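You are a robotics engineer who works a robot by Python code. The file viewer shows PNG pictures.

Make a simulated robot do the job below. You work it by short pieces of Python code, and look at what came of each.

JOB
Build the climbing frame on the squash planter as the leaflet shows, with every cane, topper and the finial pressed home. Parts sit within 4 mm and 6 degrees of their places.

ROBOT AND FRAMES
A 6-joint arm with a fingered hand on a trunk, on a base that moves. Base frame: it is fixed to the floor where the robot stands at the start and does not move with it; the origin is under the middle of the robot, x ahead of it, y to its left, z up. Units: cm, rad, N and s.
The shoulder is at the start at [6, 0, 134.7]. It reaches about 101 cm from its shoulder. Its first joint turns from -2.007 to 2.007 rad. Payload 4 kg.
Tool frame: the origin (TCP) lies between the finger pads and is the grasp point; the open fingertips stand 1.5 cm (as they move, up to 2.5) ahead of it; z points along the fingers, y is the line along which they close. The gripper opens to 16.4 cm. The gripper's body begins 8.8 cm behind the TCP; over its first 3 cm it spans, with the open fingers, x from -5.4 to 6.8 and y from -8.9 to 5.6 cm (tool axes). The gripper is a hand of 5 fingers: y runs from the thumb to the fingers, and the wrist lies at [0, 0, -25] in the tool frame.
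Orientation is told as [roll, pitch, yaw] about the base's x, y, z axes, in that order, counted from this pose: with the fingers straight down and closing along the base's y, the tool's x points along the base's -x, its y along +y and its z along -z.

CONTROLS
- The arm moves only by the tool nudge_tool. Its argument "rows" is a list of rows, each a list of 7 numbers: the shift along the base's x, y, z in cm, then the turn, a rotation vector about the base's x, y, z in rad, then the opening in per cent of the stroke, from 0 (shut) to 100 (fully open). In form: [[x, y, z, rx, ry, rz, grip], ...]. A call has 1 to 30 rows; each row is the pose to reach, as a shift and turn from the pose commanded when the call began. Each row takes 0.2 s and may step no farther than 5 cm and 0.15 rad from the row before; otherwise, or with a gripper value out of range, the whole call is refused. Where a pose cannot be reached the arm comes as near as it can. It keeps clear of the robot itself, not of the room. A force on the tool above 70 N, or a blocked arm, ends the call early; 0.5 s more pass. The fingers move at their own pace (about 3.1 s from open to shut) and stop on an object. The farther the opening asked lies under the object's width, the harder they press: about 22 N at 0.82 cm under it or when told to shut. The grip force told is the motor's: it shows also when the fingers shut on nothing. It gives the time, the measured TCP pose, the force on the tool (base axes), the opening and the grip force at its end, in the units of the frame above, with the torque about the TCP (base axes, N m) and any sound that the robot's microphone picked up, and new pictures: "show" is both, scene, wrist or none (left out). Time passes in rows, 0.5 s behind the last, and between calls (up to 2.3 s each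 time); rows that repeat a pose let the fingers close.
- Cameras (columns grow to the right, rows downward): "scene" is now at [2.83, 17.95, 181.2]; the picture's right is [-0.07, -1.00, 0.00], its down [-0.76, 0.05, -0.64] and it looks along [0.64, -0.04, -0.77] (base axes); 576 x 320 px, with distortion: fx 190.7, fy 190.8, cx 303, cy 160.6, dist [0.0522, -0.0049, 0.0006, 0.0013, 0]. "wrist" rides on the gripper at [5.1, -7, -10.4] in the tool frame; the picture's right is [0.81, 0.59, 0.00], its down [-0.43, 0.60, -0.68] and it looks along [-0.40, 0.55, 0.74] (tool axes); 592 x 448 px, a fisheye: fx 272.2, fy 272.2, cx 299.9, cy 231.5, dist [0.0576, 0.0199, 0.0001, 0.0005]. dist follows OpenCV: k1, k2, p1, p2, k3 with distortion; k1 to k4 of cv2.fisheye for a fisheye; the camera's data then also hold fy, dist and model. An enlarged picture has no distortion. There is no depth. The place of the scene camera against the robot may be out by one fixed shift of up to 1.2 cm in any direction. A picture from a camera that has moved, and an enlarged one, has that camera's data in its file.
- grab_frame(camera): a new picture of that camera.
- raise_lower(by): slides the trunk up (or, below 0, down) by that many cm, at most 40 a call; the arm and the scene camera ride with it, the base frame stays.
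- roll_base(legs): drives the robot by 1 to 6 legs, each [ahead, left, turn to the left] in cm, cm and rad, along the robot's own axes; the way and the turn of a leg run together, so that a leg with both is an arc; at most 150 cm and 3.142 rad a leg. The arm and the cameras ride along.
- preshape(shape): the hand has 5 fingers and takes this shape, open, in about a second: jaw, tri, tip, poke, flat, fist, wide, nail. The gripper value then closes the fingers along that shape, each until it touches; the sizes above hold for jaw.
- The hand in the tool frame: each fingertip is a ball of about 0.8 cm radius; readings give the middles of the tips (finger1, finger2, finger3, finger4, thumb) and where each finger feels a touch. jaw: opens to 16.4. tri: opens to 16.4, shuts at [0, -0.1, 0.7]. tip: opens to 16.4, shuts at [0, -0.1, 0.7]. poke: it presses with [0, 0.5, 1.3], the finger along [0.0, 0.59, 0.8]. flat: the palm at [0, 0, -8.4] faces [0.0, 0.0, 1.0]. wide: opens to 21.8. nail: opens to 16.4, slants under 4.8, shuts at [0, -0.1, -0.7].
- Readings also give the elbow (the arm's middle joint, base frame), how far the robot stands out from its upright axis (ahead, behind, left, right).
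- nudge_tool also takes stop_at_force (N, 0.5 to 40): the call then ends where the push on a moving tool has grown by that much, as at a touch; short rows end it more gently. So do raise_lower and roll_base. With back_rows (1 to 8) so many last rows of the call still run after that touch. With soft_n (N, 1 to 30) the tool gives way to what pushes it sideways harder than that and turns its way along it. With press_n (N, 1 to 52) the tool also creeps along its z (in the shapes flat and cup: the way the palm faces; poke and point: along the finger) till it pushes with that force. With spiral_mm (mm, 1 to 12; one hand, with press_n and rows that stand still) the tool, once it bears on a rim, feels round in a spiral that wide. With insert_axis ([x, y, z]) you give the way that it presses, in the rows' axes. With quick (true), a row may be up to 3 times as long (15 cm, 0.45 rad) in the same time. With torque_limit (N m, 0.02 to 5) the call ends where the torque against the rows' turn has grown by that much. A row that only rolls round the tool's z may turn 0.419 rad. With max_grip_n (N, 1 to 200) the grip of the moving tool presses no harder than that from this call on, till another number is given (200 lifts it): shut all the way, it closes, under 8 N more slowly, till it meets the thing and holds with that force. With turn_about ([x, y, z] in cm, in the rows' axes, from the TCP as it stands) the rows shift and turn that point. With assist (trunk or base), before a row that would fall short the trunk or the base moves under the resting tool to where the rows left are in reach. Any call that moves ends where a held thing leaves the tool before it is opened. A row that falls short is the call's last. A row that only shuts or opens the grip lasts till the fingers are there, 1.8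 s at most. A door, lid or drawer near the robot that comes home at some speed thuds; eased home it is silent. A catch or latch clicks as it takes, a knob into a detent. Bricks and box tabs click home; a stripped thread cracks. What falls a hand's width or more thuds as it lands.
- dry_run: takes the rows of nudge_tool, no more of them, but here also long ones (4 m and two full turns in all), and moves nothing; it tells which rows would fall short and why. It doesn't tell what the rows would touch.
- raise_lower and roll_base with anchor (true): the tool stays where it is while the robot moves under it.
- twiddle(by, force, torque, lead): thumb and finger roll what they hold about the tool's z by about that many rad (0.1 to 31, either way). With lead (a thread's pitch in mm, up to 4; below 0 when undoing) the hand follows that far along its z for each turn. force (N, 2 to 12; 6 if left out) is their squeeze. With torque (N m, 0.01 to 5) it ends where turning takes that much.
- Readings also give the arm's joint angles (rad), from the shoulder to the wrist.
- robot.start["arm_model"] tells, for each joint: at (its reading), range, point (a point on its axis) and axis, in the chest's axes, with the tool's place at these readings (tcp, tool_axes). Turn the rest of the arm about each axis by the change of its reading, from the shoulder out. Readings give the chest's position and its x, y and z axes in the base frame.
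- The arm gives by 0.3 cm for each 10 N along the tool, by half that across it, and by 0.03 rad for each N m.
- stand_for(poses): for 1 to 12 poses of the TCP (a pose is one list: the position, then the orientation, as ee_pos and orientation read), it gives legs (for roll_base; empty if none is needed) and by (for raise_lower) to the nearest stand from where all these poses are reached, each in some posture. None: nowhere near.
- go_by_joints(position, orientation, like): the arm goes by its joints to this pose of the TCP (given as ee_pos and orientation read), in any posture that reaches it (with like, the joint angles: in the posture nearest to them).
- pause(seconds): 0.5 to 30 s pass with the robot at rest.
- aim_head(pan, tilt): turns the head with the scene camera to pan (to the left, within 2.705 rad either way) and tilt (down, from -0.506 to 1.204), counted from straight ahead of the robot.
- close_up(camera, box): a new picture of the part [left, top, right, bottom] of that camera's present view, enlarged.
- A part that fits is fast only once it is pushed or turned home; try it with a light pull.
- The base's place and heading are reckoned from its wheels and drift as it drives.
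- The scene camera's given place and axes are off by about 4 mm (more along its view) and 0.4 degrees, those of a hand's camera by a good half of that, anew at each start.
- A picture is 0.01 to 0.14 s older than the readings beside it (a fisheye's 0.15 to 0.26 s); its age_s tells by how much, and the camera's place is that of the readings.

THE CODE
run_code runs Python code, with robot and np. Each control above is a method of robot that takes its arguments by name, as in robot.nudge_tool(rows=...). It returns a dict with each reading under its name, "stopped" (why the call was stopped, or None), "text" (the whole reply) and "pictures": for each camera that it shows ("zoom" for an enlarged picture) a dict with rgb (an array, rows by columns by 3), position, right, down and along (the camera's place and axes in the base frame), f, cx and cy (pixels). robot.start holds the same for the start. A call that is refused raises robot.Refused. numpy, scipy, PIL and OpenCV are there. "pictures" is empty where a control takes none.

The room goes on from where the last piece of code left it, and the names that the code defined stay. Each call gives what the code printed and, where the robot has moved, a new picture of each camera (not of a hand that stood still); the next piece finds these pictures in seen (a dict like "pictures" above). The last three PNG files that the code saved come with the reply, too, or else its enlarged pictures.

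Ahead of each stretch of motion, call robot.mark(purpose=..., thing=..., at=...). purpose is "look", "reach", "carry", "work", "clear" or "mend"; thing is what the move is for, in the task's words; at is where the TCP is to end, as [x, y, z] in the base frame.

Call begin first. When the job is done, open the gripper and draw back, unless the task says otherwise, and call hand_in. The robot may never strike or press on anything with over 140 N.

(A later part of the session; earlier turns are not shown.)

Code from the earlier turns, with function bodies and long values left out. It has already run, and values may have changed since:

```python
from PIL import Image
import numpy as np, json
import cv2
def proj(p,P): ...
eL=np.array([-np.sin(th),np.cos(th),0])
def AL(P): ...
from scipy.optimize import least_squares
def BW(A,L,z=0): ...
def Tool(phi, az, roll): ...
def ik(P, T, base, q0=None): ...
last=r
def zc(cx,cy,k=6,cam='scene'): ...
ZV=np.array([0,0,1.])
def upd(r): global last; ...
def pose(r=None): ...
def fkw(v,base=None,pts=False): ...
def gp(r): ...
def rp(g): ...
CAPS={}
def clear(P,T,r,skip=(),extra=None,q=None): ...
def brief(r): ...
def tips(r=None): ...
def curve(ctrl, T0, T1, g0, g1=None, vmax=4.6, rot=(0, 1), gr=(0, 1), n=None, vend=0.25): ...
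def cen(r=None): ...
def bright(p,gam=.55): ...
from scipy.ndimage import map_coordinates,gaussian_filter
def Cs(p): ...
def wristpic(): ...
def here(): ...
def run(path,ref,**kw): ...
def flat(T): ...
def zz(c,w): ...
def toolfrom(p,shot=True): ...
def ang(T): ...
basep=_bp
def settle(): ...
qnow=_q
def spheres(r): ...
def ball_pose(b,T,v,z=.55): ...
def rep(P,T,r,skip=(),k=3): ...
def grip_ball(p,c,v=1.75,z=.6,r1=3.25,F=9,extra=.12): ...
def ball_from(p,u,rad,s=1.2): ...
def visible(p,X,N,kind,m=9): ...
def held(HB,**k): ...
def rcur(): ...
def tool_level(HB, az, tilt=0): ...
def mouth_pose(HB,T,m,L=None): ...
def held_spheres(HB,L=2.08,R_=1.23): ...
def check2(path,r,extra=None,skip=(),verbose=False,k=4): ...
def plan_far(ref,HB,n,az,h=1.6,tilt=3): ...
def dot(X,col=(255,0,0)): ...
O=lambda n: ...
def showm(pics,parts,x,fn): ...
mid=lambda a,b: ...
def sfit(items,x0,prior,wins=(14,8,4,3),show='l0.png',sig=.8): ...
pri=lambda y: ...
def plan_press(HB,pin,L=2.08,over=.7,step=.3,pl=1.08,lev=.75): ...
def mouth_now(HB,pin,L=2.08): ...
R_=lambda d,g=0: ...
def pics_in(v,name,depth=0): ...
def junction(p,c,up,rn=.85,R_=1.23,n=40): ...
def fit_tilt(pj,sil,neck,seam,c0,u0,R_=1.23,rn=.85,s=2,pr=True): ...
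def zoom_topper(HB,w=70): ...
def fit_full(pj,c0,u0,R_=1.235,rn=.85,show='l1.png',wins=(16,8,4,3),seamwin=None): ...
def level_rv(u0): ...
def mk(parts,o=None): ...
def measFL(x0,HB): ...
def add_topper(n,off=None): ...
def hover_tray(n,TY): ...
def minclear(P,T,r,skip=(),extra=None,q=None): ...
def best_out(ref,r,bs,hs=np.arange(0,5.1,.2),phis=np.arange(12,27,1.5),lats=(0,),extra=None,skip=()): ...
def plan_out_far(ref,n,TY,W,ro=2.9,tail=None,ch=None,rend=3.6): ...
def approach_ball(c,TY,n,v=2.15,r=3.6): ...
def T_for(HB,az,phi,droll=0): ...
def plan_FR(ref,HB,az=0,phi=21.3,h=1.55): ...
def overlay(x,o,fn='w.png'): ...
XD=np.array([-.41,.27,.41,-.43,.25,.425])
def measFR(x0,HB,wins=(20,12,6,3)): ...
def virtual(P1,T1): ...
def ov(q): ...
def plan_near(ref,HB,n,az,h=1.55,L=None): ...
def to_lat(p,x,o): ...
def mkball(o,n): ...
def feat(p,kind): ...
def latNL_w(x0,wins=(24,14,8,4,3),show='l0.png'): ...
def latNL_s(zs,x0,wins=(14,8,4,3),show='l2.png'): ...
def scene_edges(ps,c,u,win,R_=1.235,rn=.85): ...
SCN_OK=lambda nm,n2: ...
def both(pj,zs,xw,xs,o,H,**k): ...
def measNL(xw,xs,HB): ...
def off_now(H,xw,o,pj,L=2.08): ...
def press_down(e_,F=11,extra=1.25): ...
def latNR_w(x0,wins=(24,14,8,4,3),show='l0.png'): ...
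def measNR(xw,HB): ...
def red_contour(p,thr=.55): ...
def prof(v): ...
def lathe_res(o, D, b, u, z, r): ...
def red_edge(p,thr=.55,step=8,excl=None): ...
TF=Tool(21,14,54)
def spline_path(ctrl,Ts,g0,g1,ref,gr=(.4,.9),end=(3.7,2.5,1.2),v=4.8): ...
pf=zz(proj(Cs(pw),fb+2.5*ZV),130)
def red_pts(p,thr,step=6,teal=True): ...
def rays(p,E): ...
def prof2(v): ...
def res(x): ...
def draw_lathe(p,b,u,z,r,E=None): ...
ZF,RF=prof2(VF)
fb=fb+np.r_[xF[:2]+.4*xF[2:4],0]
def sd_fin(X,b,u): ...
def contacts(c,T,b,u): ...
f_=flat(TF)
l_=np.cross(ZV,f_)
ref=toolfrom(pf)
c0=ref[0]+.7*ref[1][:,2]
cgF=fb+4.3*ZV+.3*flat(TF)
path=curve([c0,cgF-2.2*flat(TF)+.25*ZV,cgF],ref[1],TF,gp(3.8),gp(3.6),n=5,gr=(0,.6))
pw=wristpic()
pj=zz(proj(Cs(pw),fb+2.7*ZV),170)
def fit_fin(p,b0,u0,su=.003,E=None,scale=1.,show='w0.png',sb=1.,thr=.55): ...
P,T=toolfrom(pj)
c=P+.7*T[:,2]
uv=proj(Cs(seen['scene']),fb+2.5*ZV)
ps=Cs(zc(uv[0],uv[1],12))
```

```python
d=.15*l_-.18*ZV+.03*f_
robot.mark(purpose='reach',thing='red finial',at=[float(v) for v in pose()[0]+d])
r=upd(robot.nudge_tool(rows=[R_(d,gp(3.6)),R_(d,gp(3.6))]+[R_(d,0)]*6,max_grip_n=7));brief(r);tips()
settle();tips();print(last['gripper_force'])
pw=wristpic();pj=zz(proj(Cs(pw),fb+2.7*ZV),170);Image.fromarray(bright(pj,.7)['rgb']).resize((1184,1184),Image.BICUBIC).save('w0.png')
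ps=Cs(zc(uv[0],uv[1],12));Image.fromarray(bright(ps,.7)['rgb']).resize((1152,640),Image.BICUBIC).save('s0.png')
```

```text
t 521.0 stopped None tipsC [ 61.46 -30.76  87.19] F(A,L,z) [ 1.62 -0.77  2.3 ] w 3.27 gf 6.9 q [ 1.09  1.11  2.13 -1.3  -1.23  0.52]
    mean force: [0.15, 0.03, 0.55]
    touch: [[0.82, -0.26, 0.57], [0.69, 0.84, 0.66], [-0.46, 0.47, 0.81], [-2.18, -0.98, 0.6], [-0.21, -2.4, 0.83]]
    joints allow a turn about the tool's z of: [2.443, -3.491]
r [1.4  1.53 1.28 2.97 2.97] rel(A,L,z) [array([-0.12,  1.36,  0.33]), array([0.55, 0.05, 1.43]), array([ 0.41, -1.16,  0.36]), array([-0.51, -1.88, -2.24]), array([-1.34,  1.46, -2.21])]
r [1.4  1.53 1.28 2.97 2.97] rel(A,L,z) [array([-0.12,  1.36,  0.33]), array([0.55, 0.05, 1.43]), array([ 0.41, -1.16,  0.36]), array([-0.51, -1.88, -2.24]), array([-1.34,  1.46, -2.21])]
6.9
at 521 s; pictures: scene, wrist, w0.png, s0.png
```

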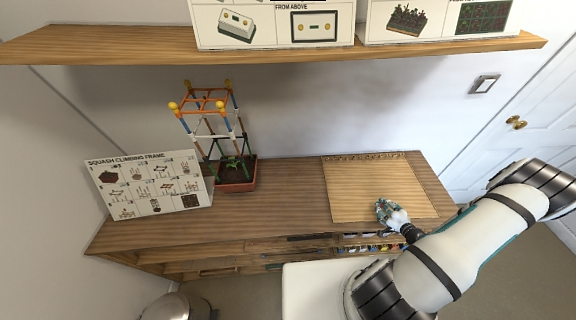

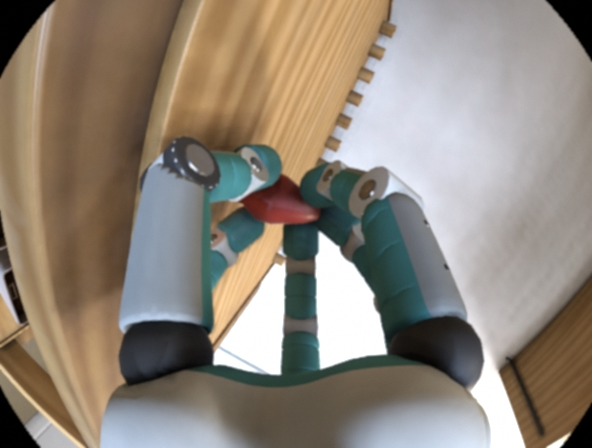

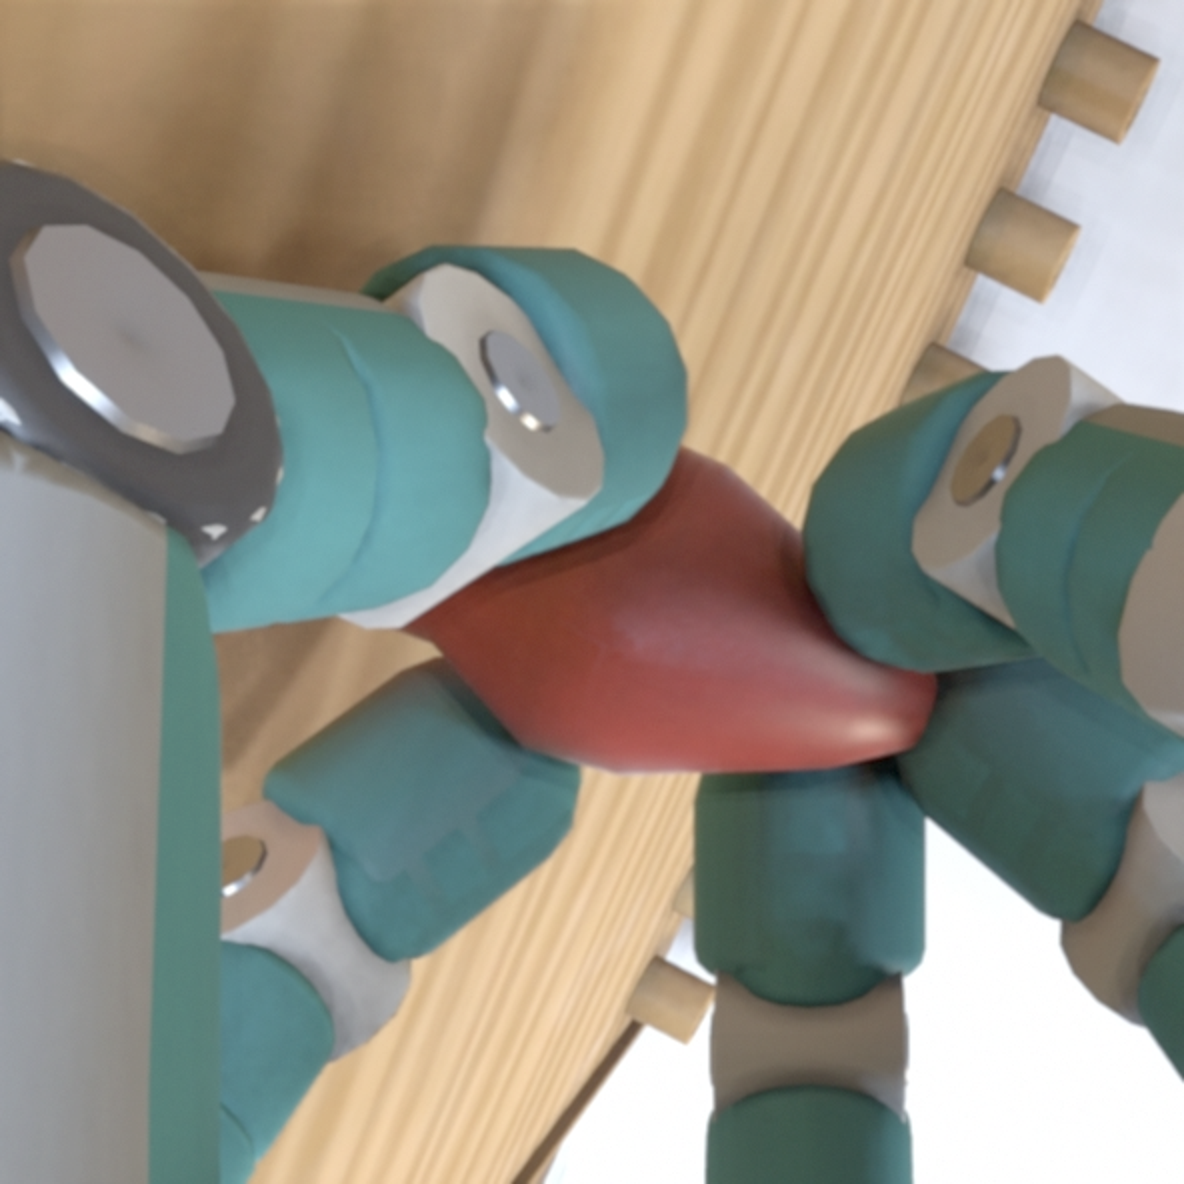

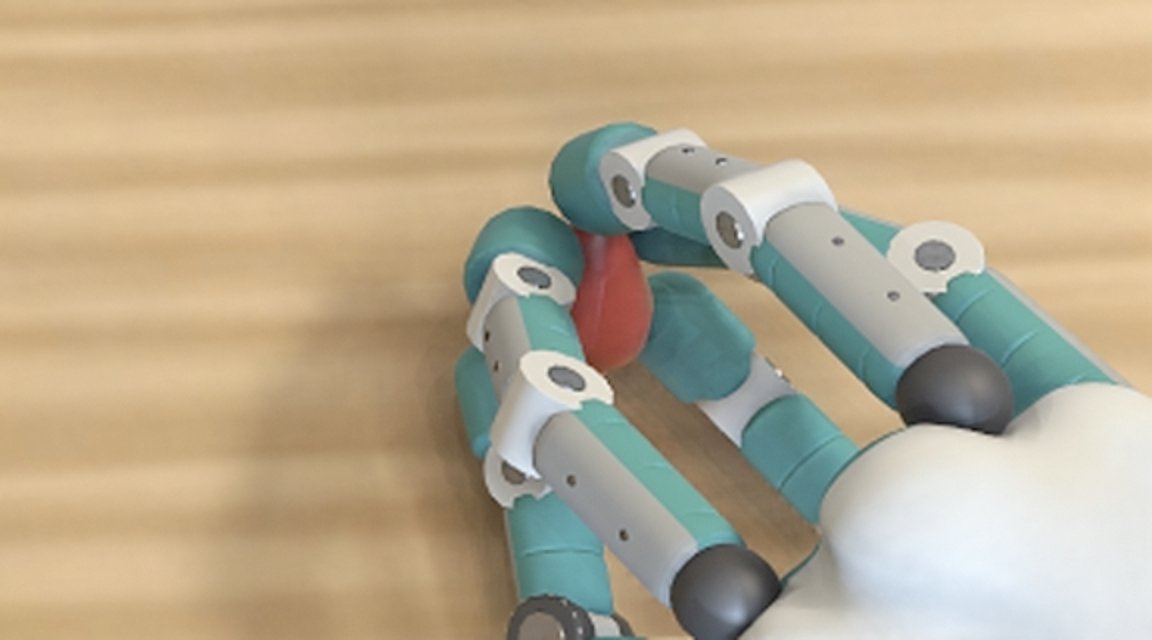

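```python
def fin_edges(p,b,u,win=10,n=90):
    # model outline points, snapped to the nearest colour edge; those hidden behind near fingers are dropped by the caller's mask
    o=p['position'];d=b+2.6*u-o;s=np.cross(u,d);s/=np.linalg.norm(s);w=np.cross(s,u);X=[]
    for zi,ri in zip(ZF,RF):
        X+=[b+zi*u+ri*(np.cos(a)*s+np.sin(a)*w) for a in np.linspace(0,2*np.pi,72)]
    U=proj(p,np.array(X)).reshape(len(ZF),72,2);H_,W_=p['rgb'].shape[:2];m=np.zeros((H_*4,W_*4),np.uint8)
    for i in range(len(ZF)-1): cv2.fillConvexPoly(m,cv2.convexHull(np.round((np.r_[U[i],U[i+1]]+.5)*4-.5).astype(np.int32)),1)
    c=max(cv2.findContours(m,cv2.RETR_EXTERNAL,cv2.CHAIN_APPROX_NONE)[0],key=len)[:,0].astype(float);k=np.linspace(0,len(c),n,endpoint=False).astype(int)
    tg=np.roll(c,-12,0)[k]-np.roll(c,12,0)[k];N=np.c_[-tg[:,1],tg[:,0]];N/=np.linalg.norm(N,axis=1)[:,None];C=(c[k]+.5)/4-.5
    if ((C-C.mean(0))*N).sum()<0: N=-N
    I=cv2.GaussianBlur(p['rgb'].astype(np.float32),(0,0),1.);t=np.arange(-win,win+.01,.25);E=[]
    for c_,n_ in zip(C,N):
        rgb=np.stack([map_coordinates(I[...,j],[c_[1]+t*n_[1],c_[0]+t*n_[0]],order=1,mode='nearest') for j in range(3)],1);fr=np.log(rgb[:,0]+3)-np.log(rgb[:,1]+3)
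        if fr[0]<.4 or fr[-1]>.45 or fr[0]-fr[-1]<.25: continue
        g=np.linalg.norm(np.gradient(rgb,axis=0),axis=1);j=g.argmax()
        if j<3 or j>len(t)-4: continue
        lo,hi=max(0,j-6),min(len(t),j+7);E.append(c_+n_*(g[lo:hi]**2@t[lo:hi])/(g[lo:hi]**2).sum())
    return np.array(E)
def fit_held(p,b,u,ft,hide,scale=1.,wc=.06,wins=(16,10,6),show='w0.png',extra=None):
    P,T=toolfrom(p);tipsW=P+np.array(ft)@T.T;e1=np.cross(u,eL);e1/=np.linalg.norm(e1);e2=np.cross(u,e1);b0,u0=b,u;x=np.zeros(6)
    def bu(x): u=u0+x[3]*e1+x[4]*e2;u/=np.linalg.norm(u);return b0+x[:3]+2.6*(u0-u),u
    for win in wins:
        E=fin_edges(p,*bu(x),win);E=E[[not hide(*(2*e)) for e in E]];Rr=rays(p,E)
        def res(x):
            b,u=bu(x);return np.r_[lathe_res(*Rr,b,u,ZF*scale,RF*scale)/.015,(sd_fin(b+(tipsW-b)/scale,b,u)[0]*scale-.76-x[5])/wc,x[5]/.05,x[:3]/2,x[3:5]/.3,[] if extra is None else extra(b,u)]
        o=least_squares(res,x,loss='cauchy',f_scale=2,x_scale=[.1,.1,.1,.02,.02,.1]);x=o.x
    b,u=bu(x)
    if show: Image.fromarray(draw_lathe(p,b,u,ZF*scale,RF*scale,E)).resize((1184,1184),Image.BICUBIC).save(show)
    H=(T.T@(b-P),T.T@u);print('edge',round(np.median(np.abs(o.fun[:len(E)]))*.015,3),len(E),'tips gap',sd_fin(b+(tipsW-b)/scale,b,u)[0]*scale,'base',AL(b),'up',AL(u),'H',H,'level phi',round(np.degrees(np.arcsin(-H[1][2])),1),'roll',round(np.degrees(np.arctan2(H[1][1],H[1][0])),1))
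    return b,u,H
def hide1(x,y): return (x<695 and y<628-(x-410)*.2 and x>405) and not(x>680 and y<470) or (x>790 and y<690)
ftF=last['fingertips']
for sc in(1.03,1.0): b,u,HF=fit_held(pj,fb+.2*ZV,ZV,ftF,hide1,scale=sc)
```

```text
edge 0.008 37 tips gap [0.53 0.47 0.56 0.52 0.66] base [ 61.21 -31.28  82.73] up [0.05 0.11 0.99] H (array([-2.67, -3.14,  2.04]), array([ 0.64,  0.72, -0.29])) level phi 16.7 roll 48.3
edge 0.01 40 tips gap [0.62 0.42 0.53 0.66 0.42] base [ 60.08 -30.74  83.05] up [ 0.34 -0.03  0.94] H (array([-2.05, -3.64,  1.02]), array([ 0.49,  0.87, -0.03])) level phi 1.9 roll 60.7
at 521 s; pictures: w0.png
```

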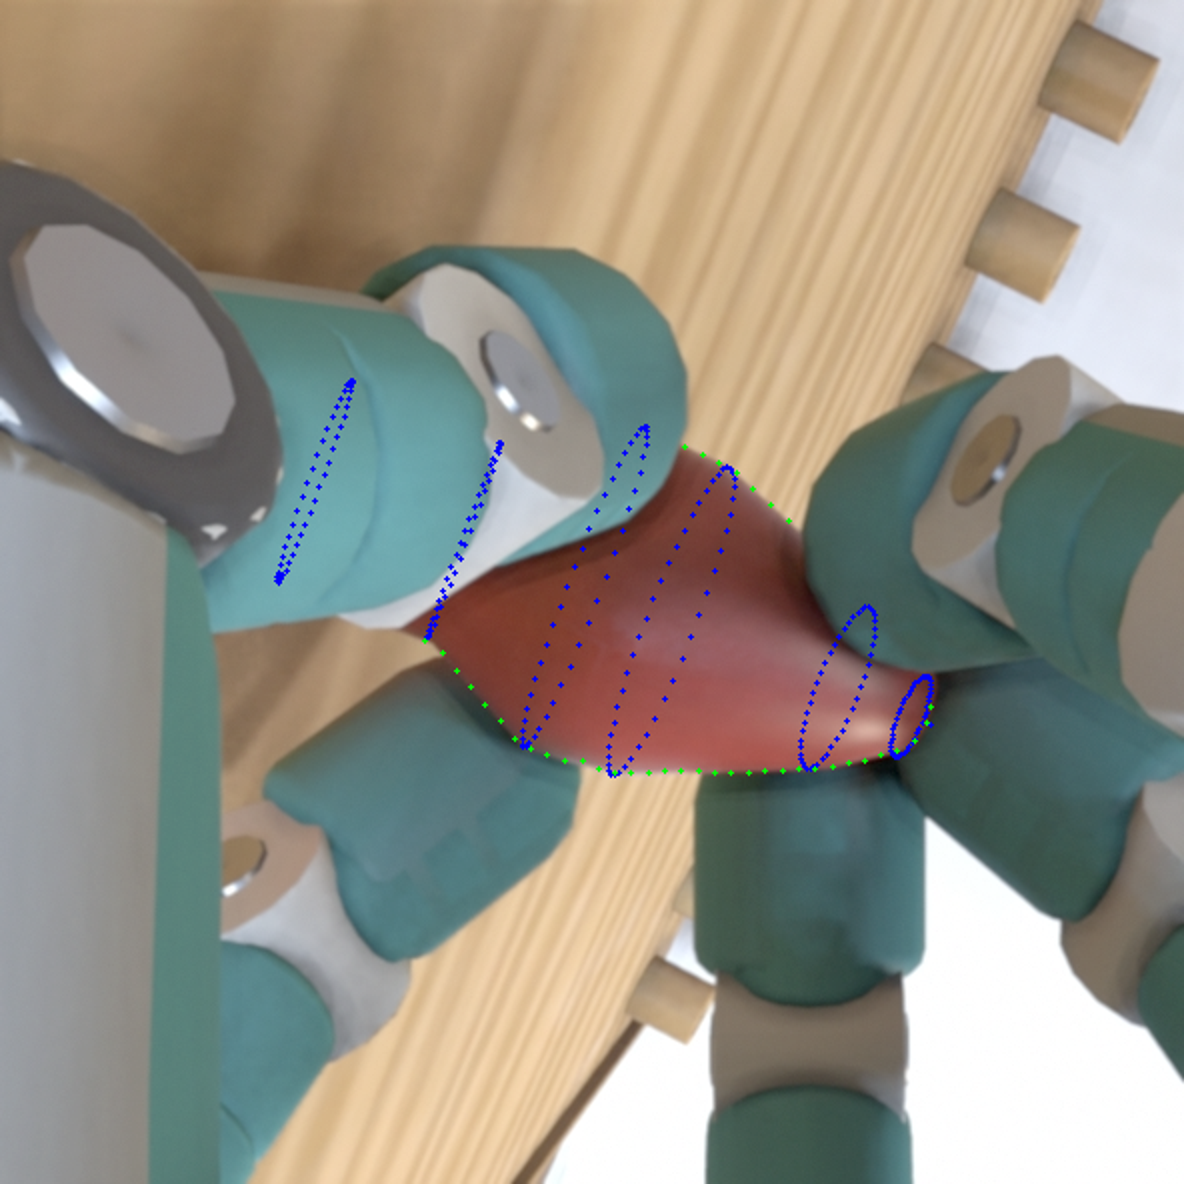

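```python
print(last['text'])
def fit_held(p,b,u,tp,hide,scale=1.,wc=.05,wins=(16,10,6),show='w0.png',extra=None,su=.2):
    P,T=toolfrom(p);TW=P+np.array(tp)@T.T;e1=np.cross(u,eL);e1/=np.linalg.norm(e1);e2=np.cross(u,e1);b0,u0=b,u;x=np.zeros(6)
    def bu(x): u=u0+x[3]*e1+x[4]*e2;u/=np.linalg.norm(u);return b0+x[:3]+2.6*(u0-u),u
    for win in wins:
        E=fin_edges(p,*bu(x),win,n=160);E=E[[not hide(*(2*e)) for e in E]];Rr=rays(p,E)
        def res(x):
            b,u=bu(x);return np.r_[lathe_res(*Rr,b,u,ZF*scale,RF*scale)/.025,(sd_fin(b+(TW-b)/scale,b,u)[0]*scale-x[5])/wc,x[5]/.1,x[:3]/2,x[3:5]/su,[] if extra is None else extra(b,u)]
        o=least_squares(res,x,loss='soft_l1',f_scale=2,x_scale=[.1,.1,.1,.02,.02,.1]);x=o.x
    b,u=bu(x)
    if show: Image.fromarray(draw_lathe(p,b,u,ZF*scale,RF*scale,E)).resize((1184,1184),Image.BICUBIC).save(show)
    H=(T.T@(b-P),T.T@u);print('cost',round(o.cost,1),'edge',round(np.median(np.abs(o.fun[:len(E)]))*.025,3),len(E),'touch gap',sd_fin(b+(TW-b)/scale,b,u)[0]*scale,'base',AL(b),'up',AL(u),'H',H,'level phi',round(np.degrees(np.arcsin(-H[1][2])),1),'roll',round(np.degrees(np.arctan2(H[1][1],H[1][0])),1))
    return b,u,H
tpF=last['touch'];print(tpF)
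for sc in(1.0,1.03,1.015): b,u,HF=fit_held(pj,fb+.2*ZV,ZV,tpF,hide1,scale=sc)
```

```text
t: 521.5
ee_pos: [68.2, -1.72, 87.43]
orientation: [1.131, 0.577, -1.135]
contact_force: [-0.3, 0.2, 2.4]
mean force: [0.42, -0.08, 2.41]
ft_torque: [0.02, -0.01, -0.02]
grip_width: 3.26
gripper_force: 6.9
shape: jaw
fingertips: [[1.32, -0.48, 0.78], [0.82, 1.29, 0.7], [-0.77, 1.02, 0.68], [-2.8, -0.98, 0.62], [0.01, -2.97, 0.6]]
touch: [[0.78, -0.27, 0.63], [0.69, 0.82, 0.71], [-0.5, 0.56, 0.8], [-2.17, -0.83, 0.63], [-0.16, -2.46, 0.84]]
joint angles: [1.094, 1.11, 0.0, 2.135, -1.297, -1.232, 0.515]
elbow: [50.32, -16.67, 136.99]
trunk travel left (down, up): [-77.6, 21.4]
robot x, y, heading: [18.1, 0.7, 0.445]
stands out: [46.3, 33.8, 30.8, 38.5]
chest position: [18.29, 0.68, 124.78]
chest axes: [[0.9018, 0.4322, -0.0005], [-0.4322, 0.9018, 0.0007], [0.0008, -0.0004, 1.0]]
head pan, tilt: [-0.07, 0.871]
[[0.78, -0.27, 0.63], [0.69, 0.82, 0.71], [-0.5, 0.56, 0.8], [-2.17, -0.83, 0.63], [-0.16, -2.46, 0.84]]
cost 19.1 edge 0.011 71 touch gap [ 0.1   0.03 -0.02  0.14 -0.11] base [ 60.14 -30.78  83.03] up [ 0.33 -0.02  0.94] H (array([-2.1 , -3.61,  1.07]), array([ 0.5 ,  0.87, -0.04])) level phi 2.4 roll 60.0
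cost 13.7 edge 0.01 56 touch gap [-0.01 -0.01  0.02 -0.01  0.11] base [ 61.16 -31.26  82.73] up [0.06 0.11 0.99] H (array([-2.66, -3.17,  1.99]), array([ 0.63,  0.72, -0.27])) level phi 15.8 roll 48.9
cost 20.7 edge 0.011 72 touch gap [ 0.19  0.06 -0.1   0.08 -0.04] base [ 60.25 -30.82  82.97] up [ 0.34 -0.02  0.94] H (array([-2.17, -3.6 ,  1.18]), array([ 0.5 ,  0.87, -0.04])) level phi 2.2 roll 60.3
at 521 s; pictures: w0.png
```

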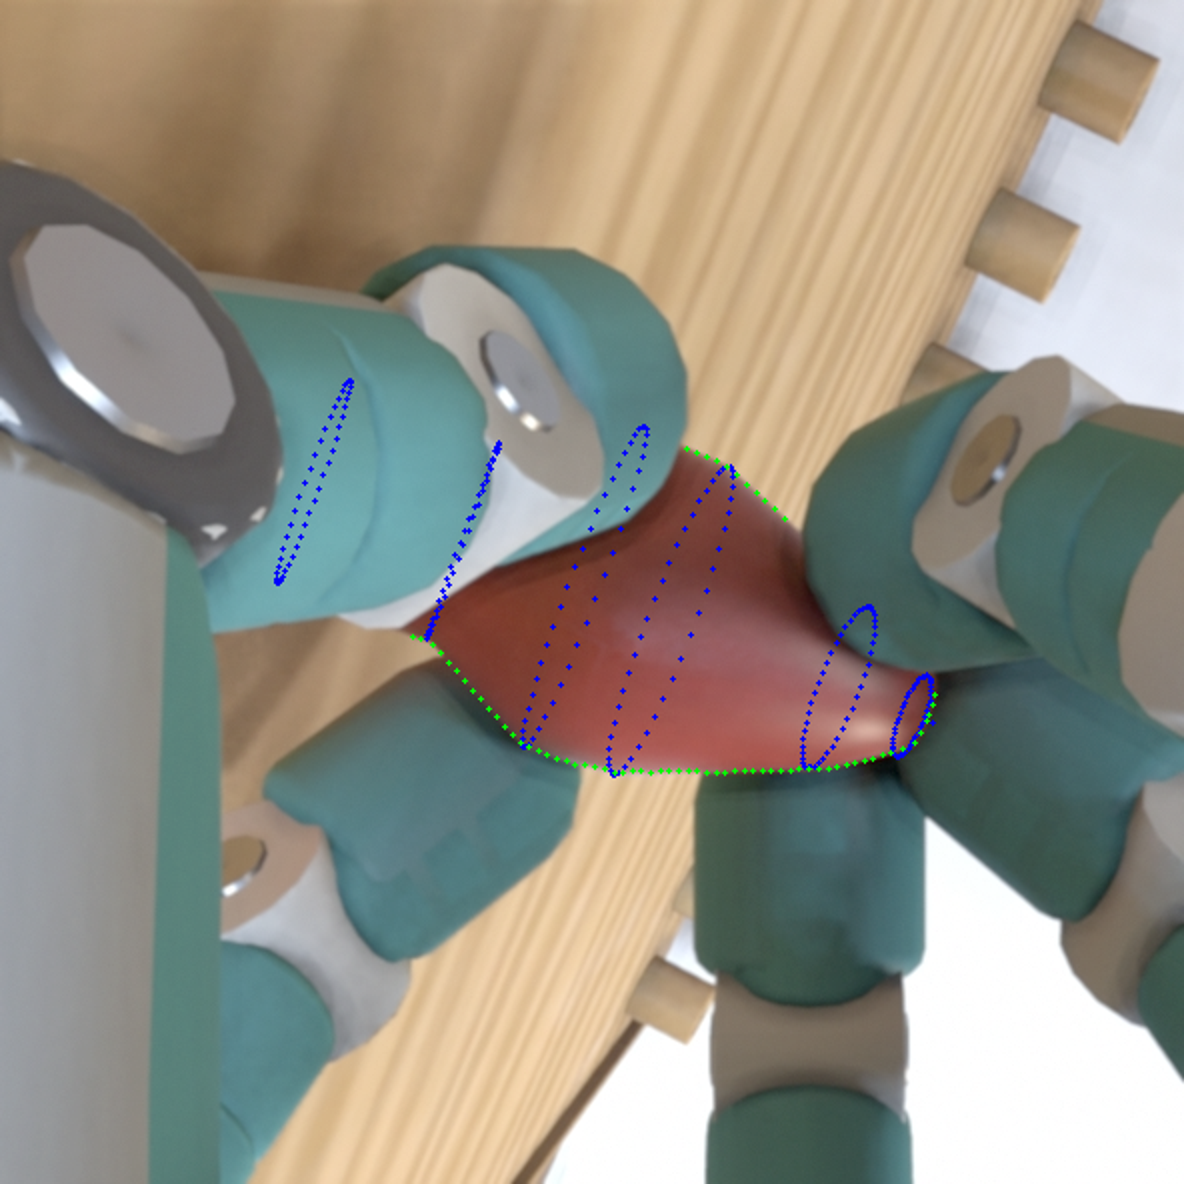

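```python
P,T=toolfrom(pj)
H1=(np.array([-2.66,-3.17,1.99]),np.array([.63,.72,-.27]));H2_=(np.array([-2.1,-3.61,1.07]),np.array([.5,.87,-.04]))
ims=[]
for H in(H1,H2_):
    u=T@H[1];u/=np.linalg.norm(u);img=draw_lathe(ps,P+T@H[0],u,ZF*1.02,RF*1.02)
    for t in last['fingertips']:
        a=proj(ps,P+T@np.array(t));cv2.circle(img,tuple(np.round(a).astype(int).tolist()),int(.8*ps['f']/np.linalg.norm(P-ps['position'])),(255,255,0),1)
    ims.append(np.array(Image.fromarray(img[40:260,200:420]).resize((660,660),Image.BICUBIC)))
Image.fromarray(np.hstack(ims)).save('s0.png')
```

```text
at 521 s; pictures: s0.png
```

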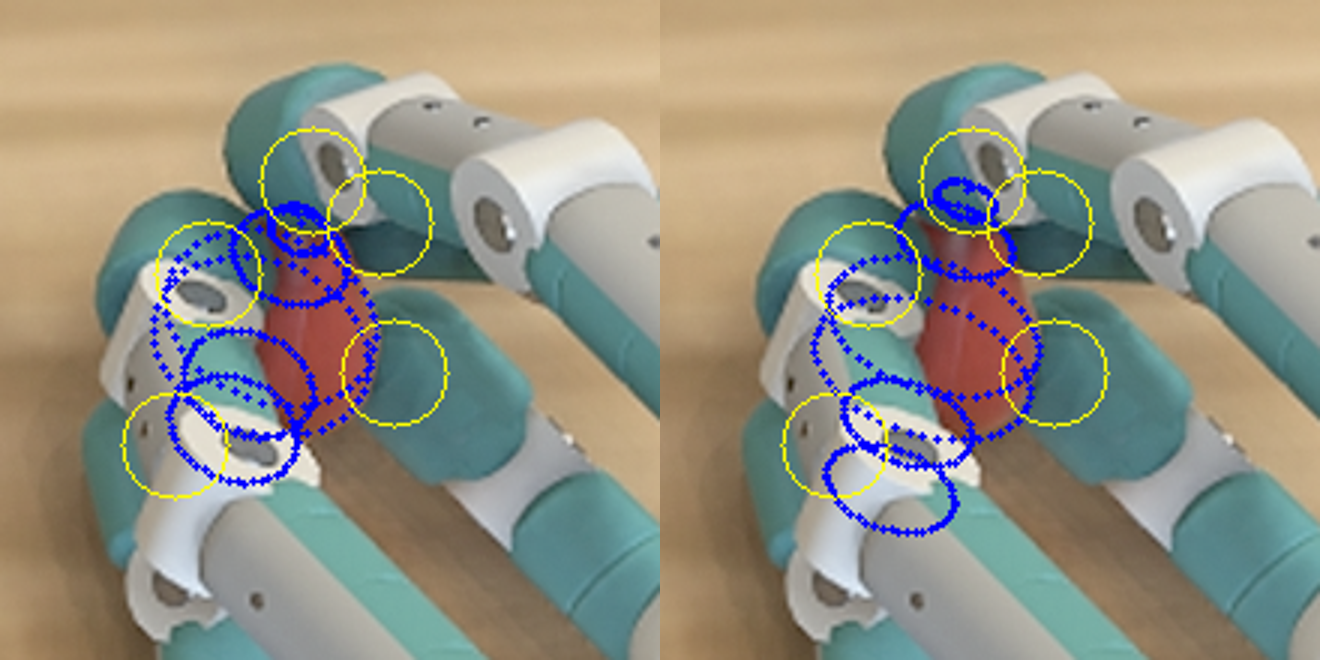

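```python
HF=(H1[0],H1[1]/np.linalg.norm(H1[1]));rsF=np.linalg.norm(np.array(last['fingertips'])[:,:2],axis=1)
CAPS.pop('fin',None)
hub=O('C')+BW(-.17,-.03,-.17)
def fin_spheres(H): return np.array([np.r_[H[0]+z*H[1],r] for z,r in((.6,.85),(2.5,1.4),(4.4,.8))])
def sight(P,T,q,X):
    S=spheres(rsF);C=P+S[:,:3]@T.T;rad=S[:,3].copy()
    pal=np.array([[0,0,-10.5,4.9],[0,0,-12.5,4.5]]);C=np.r_[C,P+pal[:,:3]@T.T];rad=np.r_[rad,pal[:,3]]
    o=fkw(q,pts=True)[2];C=np.r_[C,[o[5]+(o[3]-o[5])*t for t in (.15,.3,.5,.75,1)]];rad=np.r_[rad,[5.2,5.4,5.8,6.2,7.5]]
    cam=ps['position'];d=cam-X;L=np.linalg.norm(d);d/=L;t=np.clip((C-X)@d,0,L);g=np.linalg.norm(C-X-t[:,None]*d,axis=1)-rad;return round(g.min(),2),int(g.argmin())
qh=np.array([-.1,.6,1.6,-1.,-1.,.5])
ref=here()
for az in(-20,-15,-10,-5,0,5,10,15):
    T1=tool_level(HF,az);P1=hub+1.3*ZV-T1@HF[0];cg=P1+.7*T1[:,2]
    ctrl=[cen(),cen()+BW(.5,.5,4),BW(74,-18,96),BW(80,6,112),BW(72,25,134),cg+BW(-8,0,1.5),cg]
    path=curve(ctrl,ref[1],T1,0,n=40);q=qnow();er=0
    for p_,t_,_ in path: q,e=ik(p_,t_,basep(),q);er=max(er,e)
    o=[]
    for hh in(1.3,0):
        P1=hub+hh*ZV-T1@HF[0];cl=clear(P1,T1,rsF,(),None,q);o.append(sorted([(round(float(v),2),n) for n,v in cl.items()])[:3])
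    P1=hub+1.3*ZV-T1@HF[0]
    print(az,'ik',round(er,2),q,o,'sight',[sight(P1,T1,q,hub+z*ZV) for z in(0,.7,1.3,2,3.5)])
```

```text
-20 ik 0.0 [-0.97  0.73  1.02  1.81 -1.28 -0.75] [[(0.02, 'tNL'), (0.76, 'Lb0'), (0.96, 'Lc0')], [(-0.85, 'tNL'), (-0.53, 'Lb0'), (-0.12, 'Lc0')]] sight [(np.float64(-0.32), 38), (np.float64(-0.55), 38), (np.float64(-0.69), 37), (np.float64(-0.38), 37), (np.float64(0.04), 29)]
-15 ik 0.0 [-0.96  0.65  1.14  1.78 -1.18 -0.72] [[(0.22, 'tNL'), (0.77, 'Lb0'), (1.11, 'shelf')], [(-0.51, 'Lb0'), (-0.33, 'tNL'), (0.36, 'Lc0')]] sight [(np.float64(-0.43), 38), (np.float64(-0.78), 38), (np.float64(-0.49), 37), (np.float64(-0.28), 37), (np.float64(-0.03), 30)]
-10 ik 0.0 [-0.94  0.59  1.25  1.75 -1.07 -0.7 ] [[(0.59, 'tNL'), (0.8, 'Lb0'), (1.15, 'shelf')], [(-0.45, 'Lb0'), (0.22, 'tNL'), (0.88, 'Lc0')]] sight [(np.float64(-0.35), 39), (np.float64(-0.58), 38), (np.float64(-0.27), 37), (np.float64(-0.14), 37), (np.float64(-0.15), 31)]
-5 ik 0.0 [-0.93  0.53  1.34  1.71 -0.97 -0.68] [[(0.85, 'Lb0'), (0.96, 'tNL'), (1.18, 'shelf')], [(-0.34, 'Lb0'), (0.81, 'tNL'), (0.94, 'LpC')]] sight [(np.float64(-0.78), 73), (np.float64(-0.54), 73), (np.float64(-0.34), 73), (np.float64(-0.09), 73), (np.float64(-0.29), 32)]
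0 ik 0.0 [-0.91  0.48  1.42  1.66 -0.86 -0.66] [[(0.93, 'Lb0'), (1.18, 'shelf'), (1.36, 'tNL')], [(-0.18, 'Lb0'), (0.93, 'LpC'), (1.12, 'Lc3')]] sight [(np.float64(-1.49), 73), (np.float64(-1.22), 73), (np.float64(-0.99), 73), (np.float64(-0.72), 73), (np.float64(-0.67), 34)]
5 ik 0.0 [-0.88  0.43  1.49  1.61 -0.76 -0.64] [[(1.06, 'Lb0'), (1.15, 'shelf'), (1.28, 'tNR')], [(-0.02, 'Lb0'), (0.92, 'LpC'), (1.07, 'Lc3')]] sight [(np.float64(-1.72), 73), (np.float64(-1.45), 73), (np.float64(-1.21), 73), (np.float64(-1.01), 69), (np.float64(-1.22), 69)]
10 ik 0.0 [-0.85  0.39  1.55  1.55 -0.65 -0.61] [[(0.75, 'tNR'), (1.11, 'shelf'), (1.25, 'Lb0')], [(0.11, 'Lb0'), (0.67, 'tNR'), (0.91, 'LpC')]] sight [(np.float64(-2.29), 72), (np.float64(-2.01), 72), (np.float64(-1.77), 72), (np.float64(-1.91), 69), (np.float64(-2.13), 69)]
15 ik 0.0 [-0.82  0.35  1.6   1.48 -0.54 -0.57] [[(0.22, 'tNR'), (1.06, 'shelf'), (1.27, 'tnNR')], [(-0.04, 'tNR'), (0.08, 'Lb0'), (0.6, 'tnNR')]] sight [(np.float64(-2.67), 72), (np.float64(-2.35), 72), (np.float64(-2.49), 69), (np.float64(-2.79), 69), (np.float64(-3.06), 69)]
at 521 s; pictures: none, as the robot has not moved
```

```python
ref=here();c0=ref[0]+.7*ref[1][:,2];ph0,az0=ang(ref[1]);ro0=np.degrees(np.arctan2(ref[1][2,1],ref[1][2,0]))
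T1=Tool(17,-6,50);P1=hub+2.0*ZV-T1@HF[0];cg=P1+.7*T1[:,2];print(AL(cg))
ctrl=[c0,c0+BW(.3,.3,5),BW(73,-18,97),BW(81,6,112),BW(72.5,24,134),BW(72.5,38.5,139.5),cg+BW(-4,.4,.3),cg]
Ts=[(ph0,az0,ro0),(ph0,az0,ro0),(21,14,54),(20,12,53),(18,6,52),(17,-2,50),(17,-6,50),(17,-6,50)]
path=spline_path(ctrl,Ts,0,0,ref,v=4.7)
path=[(ref[0],ref[1],0)]*2+[(ref[0]+.8*ZV,ref[1],0),(ref[0]+2.4*ZV,ref[1],0)]+path
check2(path,rsF,extra=fin_spheres(HF),verbose=True)
```

```text
[ 83.85  39.45 139.01]
0 [ 61.4  -30.83  87.11] [ 1.09  1.11  2.13 -1.29 -1.23  0.52] [(-0.2, 'bench'), (30.9, 'shelf'), (35.6, 'wall')]
1 [ 61.4  -30.83  87.11] [ 1.09  1.11  2.13 -1.29 -1.23  0.52] [(-0.2, 'bench'), (30.9, 'shelf'), (35.6, 'wall')]
2 [ 61.4  -30.83  87.91] [ 1.09  1.09  2.15 -1.29 -1.23  0.53] [(0.6, 'bench'), (30.9, 'shelf'), (35.6, 'wall')]
3 [ 61.4  -30.83  89.51] [ 1.09  1.04  2.18 -1.3  -1.22  0.54] [(2.2, 'bench'), (30.8, 'shelf'), (35.6, 'wall')]
4 [ 62.77 -29.33  91.12] [ 1.03  0.99  2.22 -1.24 -1.23  0.55] [(3.8, 'bench'), (29.2, 'shelf'), (34.3, 'wall')]
5 [ 65.37 -26.46  93.52] [ 0.91  0.91  2.29 -1.13 -1.23  0.56] [(6.2, 'bench'), (26.6, 'shelf'), (31.7, 'wall')]
6 [ 68.25 -23.22  94.98] [ 0.77  0.87  2.33 -1.   -1.23  0.58] [(7.7, 'bench'), (24.0, 'shelf'), (28.8, 'wall')]
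7 [ 70.77 -19.71  96.62] [ 0.63  0.81  2.36 -0.87 -1.23  0.6 ] [(9.3, 'bench'), (22.2, 'shelf'), (26.3, 'wall')]
8 [ 72.82 -16.11  98.51] [ 0.5   0.75  2.4  -0.73 -1.21  0.63] [(11.2, 'bench'), (21.4, 'shelf'), (24.2, 'wall')]
9 [ 74.58 -12.4  100.62] [ 0.36  0.67  2.43 -0.6  -1.18  0.66] [(13.3, 'bench'), (21.5, 'shelf'), (22.5, 'wall')]
10 [ 76.06  -8.69 102.84] [ 0.23  0.6   2.45 -0.48 -1.13  0.68] [(15.5, 'bench'), (21.0, 'wall'), (22.4, 'shelf')]
11 [ 77.34  -4.95 105.17] [ 0.1   0.53  2.45 -0.35 -1.06  0.7 ] [(17.8, 'bench'), (19.7, 'wall'), (23.0, 'shelf')]
12 [ 78.28  -1.25 107.69] [-0.02  0.45  2.45 -0.22 -0.98  0.7 ] [(18.7, 'wall'), (20.4, 'bench'), (23.7, 'shelf')]
13 [ 78.82   2.36 110.44] [-0.14  0.37  2.45 -0.08 -0.9   0.67] [(18.2, 'wall'), (23.1, 'bench'), (23.9, 'R1NR')]
14 [ 78.92   5.88 113.44] [-0.25  0.29  2.44  0.07 -0.81  0.62] [(18.1, 'wall'), (20.9, 'R2NR'), (20.9, 'nNR')]
15 [ 78.58   9.18 116.56] [-0.36  0.21  2.42  0.24 -0.73  0.53] [(17.3, 'R2NR'), (17.8, 'nNR'), (17.9, 'R2bar0')]
16 [ 77.83  12.26 119.81] [-0.46  0.14  2.4   0.44 -0.66  0.39] [(14.3, 'R2NR'), (14.9, 'R2bar0'), (14.9, 'R2bar3')]
17 [ 76.66  15.19 123.23] [-0.56  0.07  2.37  0.68 -0.62  0.21] [(12.1, 'R2NR'), (12.3, 'bNR'), (12.8, 'LsNR')]
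18 [ 75.41  18.05 126.55] [-0.65  0.01  2.33  0.94 -0.62 -0.  ] [(9.9, 'LsNR'), (10.1, 'bNR'), (10.1, 'tnNR')]
19 [ 74.28  21.13 129.73] [-0.75 -0.01  2.26  1.17 -0.65 -0.2 ] [(7.6, 'tNR'), (7.7, 'LsNR'), (7.7, 'tnNR')]
20 [ 73.33  24.48 132.69] [-0.84  0.    2.17  1.37 -0.72 -0.35] [(5.1, 'tNR'), (5.4, 'tnNR'), (5.7, 'LsNR')]
21 [ 72.68  28.19 135.27] [-0.92  0.05  2.05  1.51 -0.81 -0.47] [(2.8, 'tNR'), (3.4, 'tnNR'), (3.6, 'LsNR')]
22 [ 72.52  32.31 137.15] [-0.99  0.13  1.9   1.61 -0.9  -0.54] [(1.4, 'tNR'), (2.1, 'tnNR'), (2.6, 'LsNR')]
23 [ 73.27  36.51 138.67] [-1.04  0.25  1.71  1.69 -0.99 -0.6 ] [(3.0, 'tNR'), (3.1, 'Lb0'), (3.8, 'tnNR')]
24 [ 76.51  39.24 139.4 ] [-1.02  0.39  1.5   1.73 -1.04 -0.67] [(1.5, 'shelf'), (2.0, 'Lb0'), (2.0, 'Lc0')]
25 [ 80.18  39.59 139.25] [-0.98  0.47  1.39  1.75 -1.02 -0.71] [(0.8, 'shelf'), (1.4, 'tNL'), (1.8, 'Lc0')]
26 [ 82.68  39.55 139.1 ] [-0.94  0.52  1.32  1.76 -1.   -0.74] [(0.5, 'shelf'), (0.6, 'cyl'), (0.8, 'tNL')]
27 [ 83.85  39.45 139.01] [-0.93  0.54  1.29  1.76 -0.99 -0.75] [(0.2, 'shelf'), (0.3, 'cyl'), (0.5, 'LpC')]
rows 28 max dq 0.25 ik 0.0 [('bench', (-0.22, 0)), ('shelf', (0.22, 27)), ('cyl', (0.32, 27)), ('LpC', (0.46, 27))]
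at 521 s; pictures: none, as the robot has not moved
```

```python
robot.mark(purpose='carry',thing='red finial',at=[float(v) for v in P1])
r=upd(robot.nudge_tool(rows=[R_(.3*ZV),R_(1.*ZV),R_(2.*ZV),R_(3.*ZV)],max_grip_n=12));brief(r);settle();tips();print(last.get('touch'),last['gripper_force'])
pw=wristpic();P,T=toolfrom(pw);pj=zz(proj(Cs(pw),P+T@(HF[0]+2.6*HF[1])),170);Image.fromarray(bright(pj,.7)['rgb']).resize((1184,1184),Image.BICUBIC).save('w0.png')
uv=proj(Cs(seen['scene']),P+T@(HF[0]+2.6*HF[1]));ps=Cs(zc(uv[0],uv[1],12));Image.fromarray(bright(ps,.7)['rgb']).resize((1152,640),Image.BICUBIC).save('s0.png')
```

```text
t 522.8 stopped None tipsC [ 61.38 -30.98  90.15] F(A,L,z) [-0.99  0.47 -0.2 ] w 3.26 gf 11.9 q [ 1.1   1.02  2.2  -1.31 -1.22  0.56]
    touch: [[0.79, -0.27, 0.65], [0.68, 0.85, 0.62], [-0.46, 0.46, 0.7], [-2.24, -0.82, 0.65], [-0.21, -2.54, 0.76]]
    joints allow a turn about the tool's z of: [2.443, -3.491]
r [1.5  1.47 1.29 2.91 2.97] rel(A,L,z) [array([-0.33,  1.42,  0.36]), array([0.44, 0.17, 1.39]), array([ 0.38, -1.16,  0.44]), array([-0.39, -1.95, -2.13]), array([-1.34,  1.48, -2.2 ])]
[[0.8, -0.34, 0.64], [0.64, 0.77, 0.59], [-0.36, 0.48, 0.71], [-2.17, -0.87, 0.6], [-0.24, -2.44, 0.64]] 11.8
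at 523 s; pictures: scene, wrist, w0.png, s0.png
```

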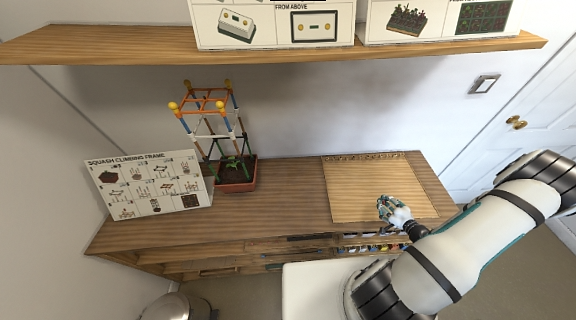

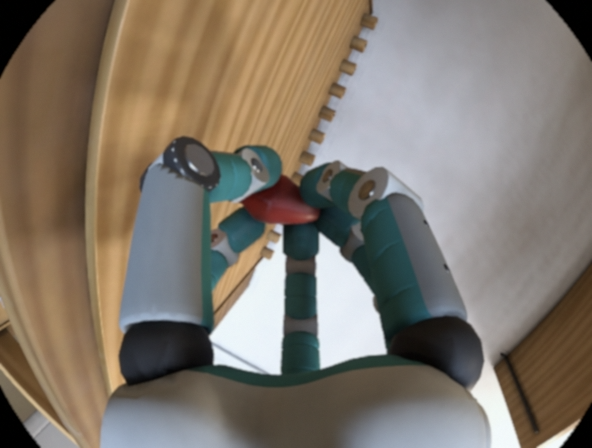

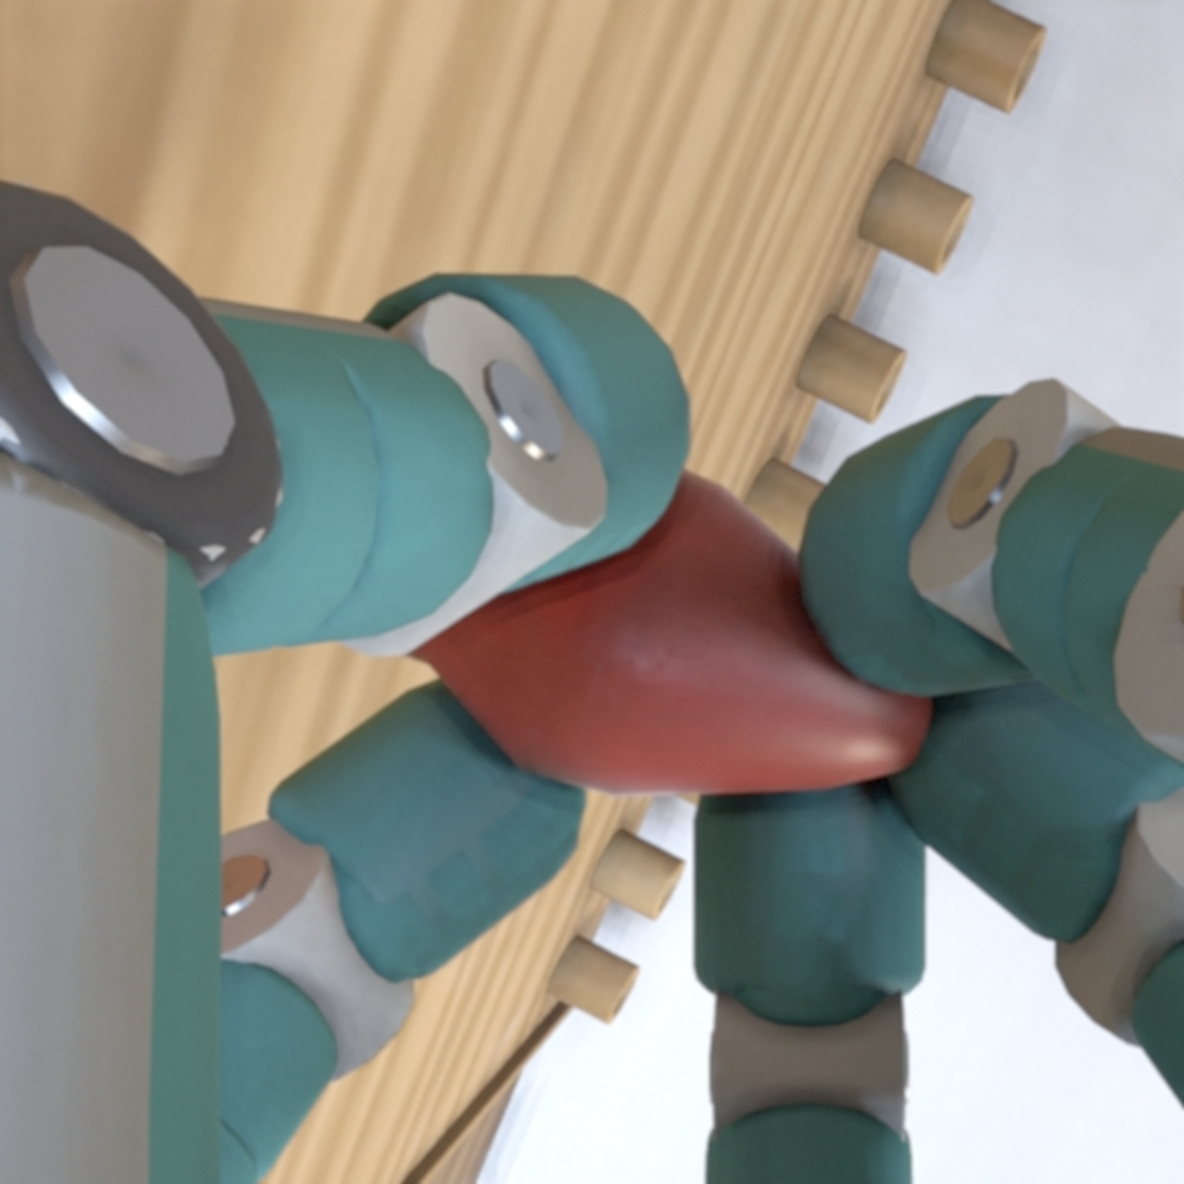

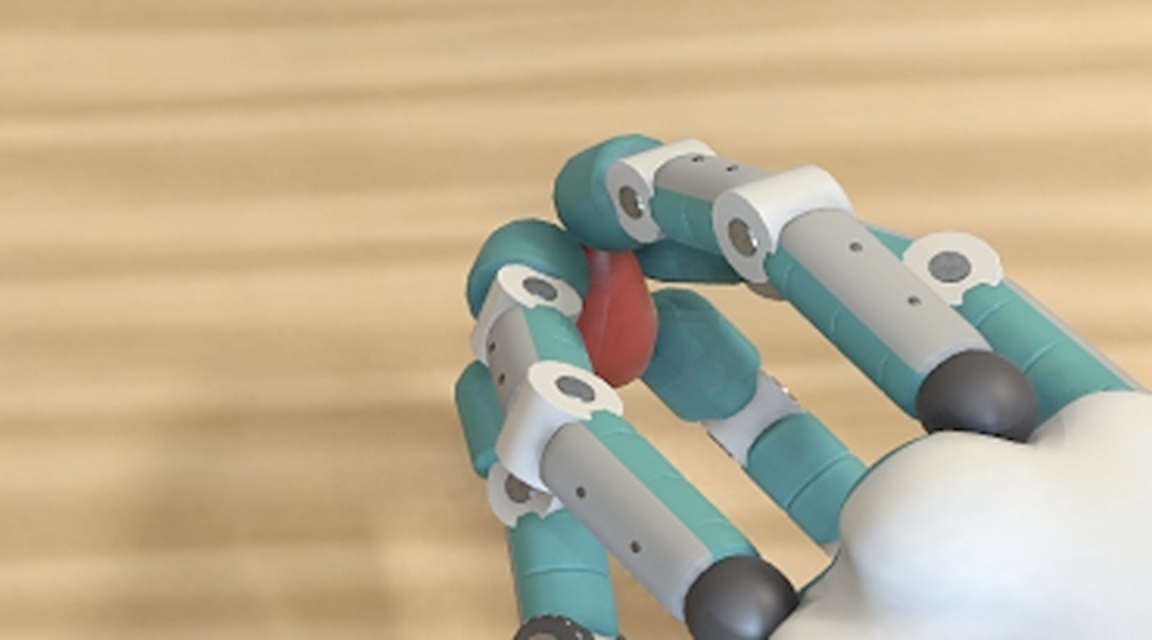

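```python
ref=here();c0=ref[0]+.7*ref[1][:,2];ph0,az0=ang(ref[1]);ro0=np.degrees(np.arctan2(ref[1][2,1],ref[1][2,0]))
T1=Tool(15.5,-6,50);P1=hub+1.85*ZV-T1@HF[0];cg=P1+.7*T1[:,2];print(AL(cg))
ctrl=[c0,c0+BW(1.5,1.5,3),BW(73,-18,97),BW(81,6,112),BW(72,24,134),BW(71.5,39,139.3),cg+BW(-4,.4,.2),cg]
Ts=[(ph0,az0,ro0),(ph0,az0,ro0),(21,14,54),(20,12,53),(18,6,52),(16,-2,50),(15.5,-6,50),(15.5,-6,50)]
path=spline_path(ctrl,Ts,0,0,ref,v=4.7)
er,cl=check2(path,rsF,extra=fin_spheres(HF),k=6)
if er<.1 and cl>.25:
    robot.mark(purpose='carry',thing='red finial',at=[float(v) for v in P1])
    r=run(path,ref);settle();tips();print(last.get('touch'),last['text'].split('mean force')[1][:25])
    pw=wristpic();P,T=toolfrom(pw);pj=zz(proj(Cs(pw),P+T@(HF[0]+2.6*HF[1])),170)
    overlay(np.r_[hub-O('C'),0,0,0,XD],O('C'))
    s0=Cs(robot.grab_frame(camera='scene')['pictures']['scene']);uv=proj(s0,hub+2*ZV);ps=Cs(zc(uv[0],uv[1],6));Image.fromarray(bright(ps,.7)['rgb']).resize((1728,960),Image.BICUBIC).save('s0.png')
```

```text
[ 83.74  39.46 138.86]
rows 24 max dq 0.25 ik 0.0 [('LpC', (0.31, 23)), ('tNL', (0.64, 22)), ('shelf', (0.71, 23)), ('cyl', (0.75, 23)), ('Lb0', (1.41, 23)), ('Lc0', (1.46, 23))]
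t 529.1 stopped None tipsC [ 83.83  39.76 139.06] F(A,L,z) [-0.93 -0.33  0.5 ] w 3.4 gf 12.1 q [-0.93  0.53  1.32  1.72 -0.99 -0.71]
    touch: [[0.78, -0.4, 0.65], [0.54, 0.73, 0.61], [-0.49, 0.57, 0.88], [-2.34, -1.01, 0.61], [-0.34, -2.45, 0.7]]
    joints allow a turn about the tool's z of: [3.665, -2.269]
r [1.37 1.35 1.04 2.74 3.03] rel(A,L,z) [array([0.11, 1.26, 0.56]), array([ 0.26, -0.07,  1.32]), array([-0.12, -1.01,  0.19]), array([-0.88, -1.45, -2.16]), array([-0.49,  2.04, -2.19])]
[[0.87, -0.3, 0.57], [0.65, 0.68, 0.64], [-0.51, 0.46, 0.76], [-2.31, -1.05, 0.79], [-0.34, -2.58, 0.67]] : [0.02, 0.15, -0.29]
ft_
at 530 s; pictures: scene, wrist, w.png, s0.png
```

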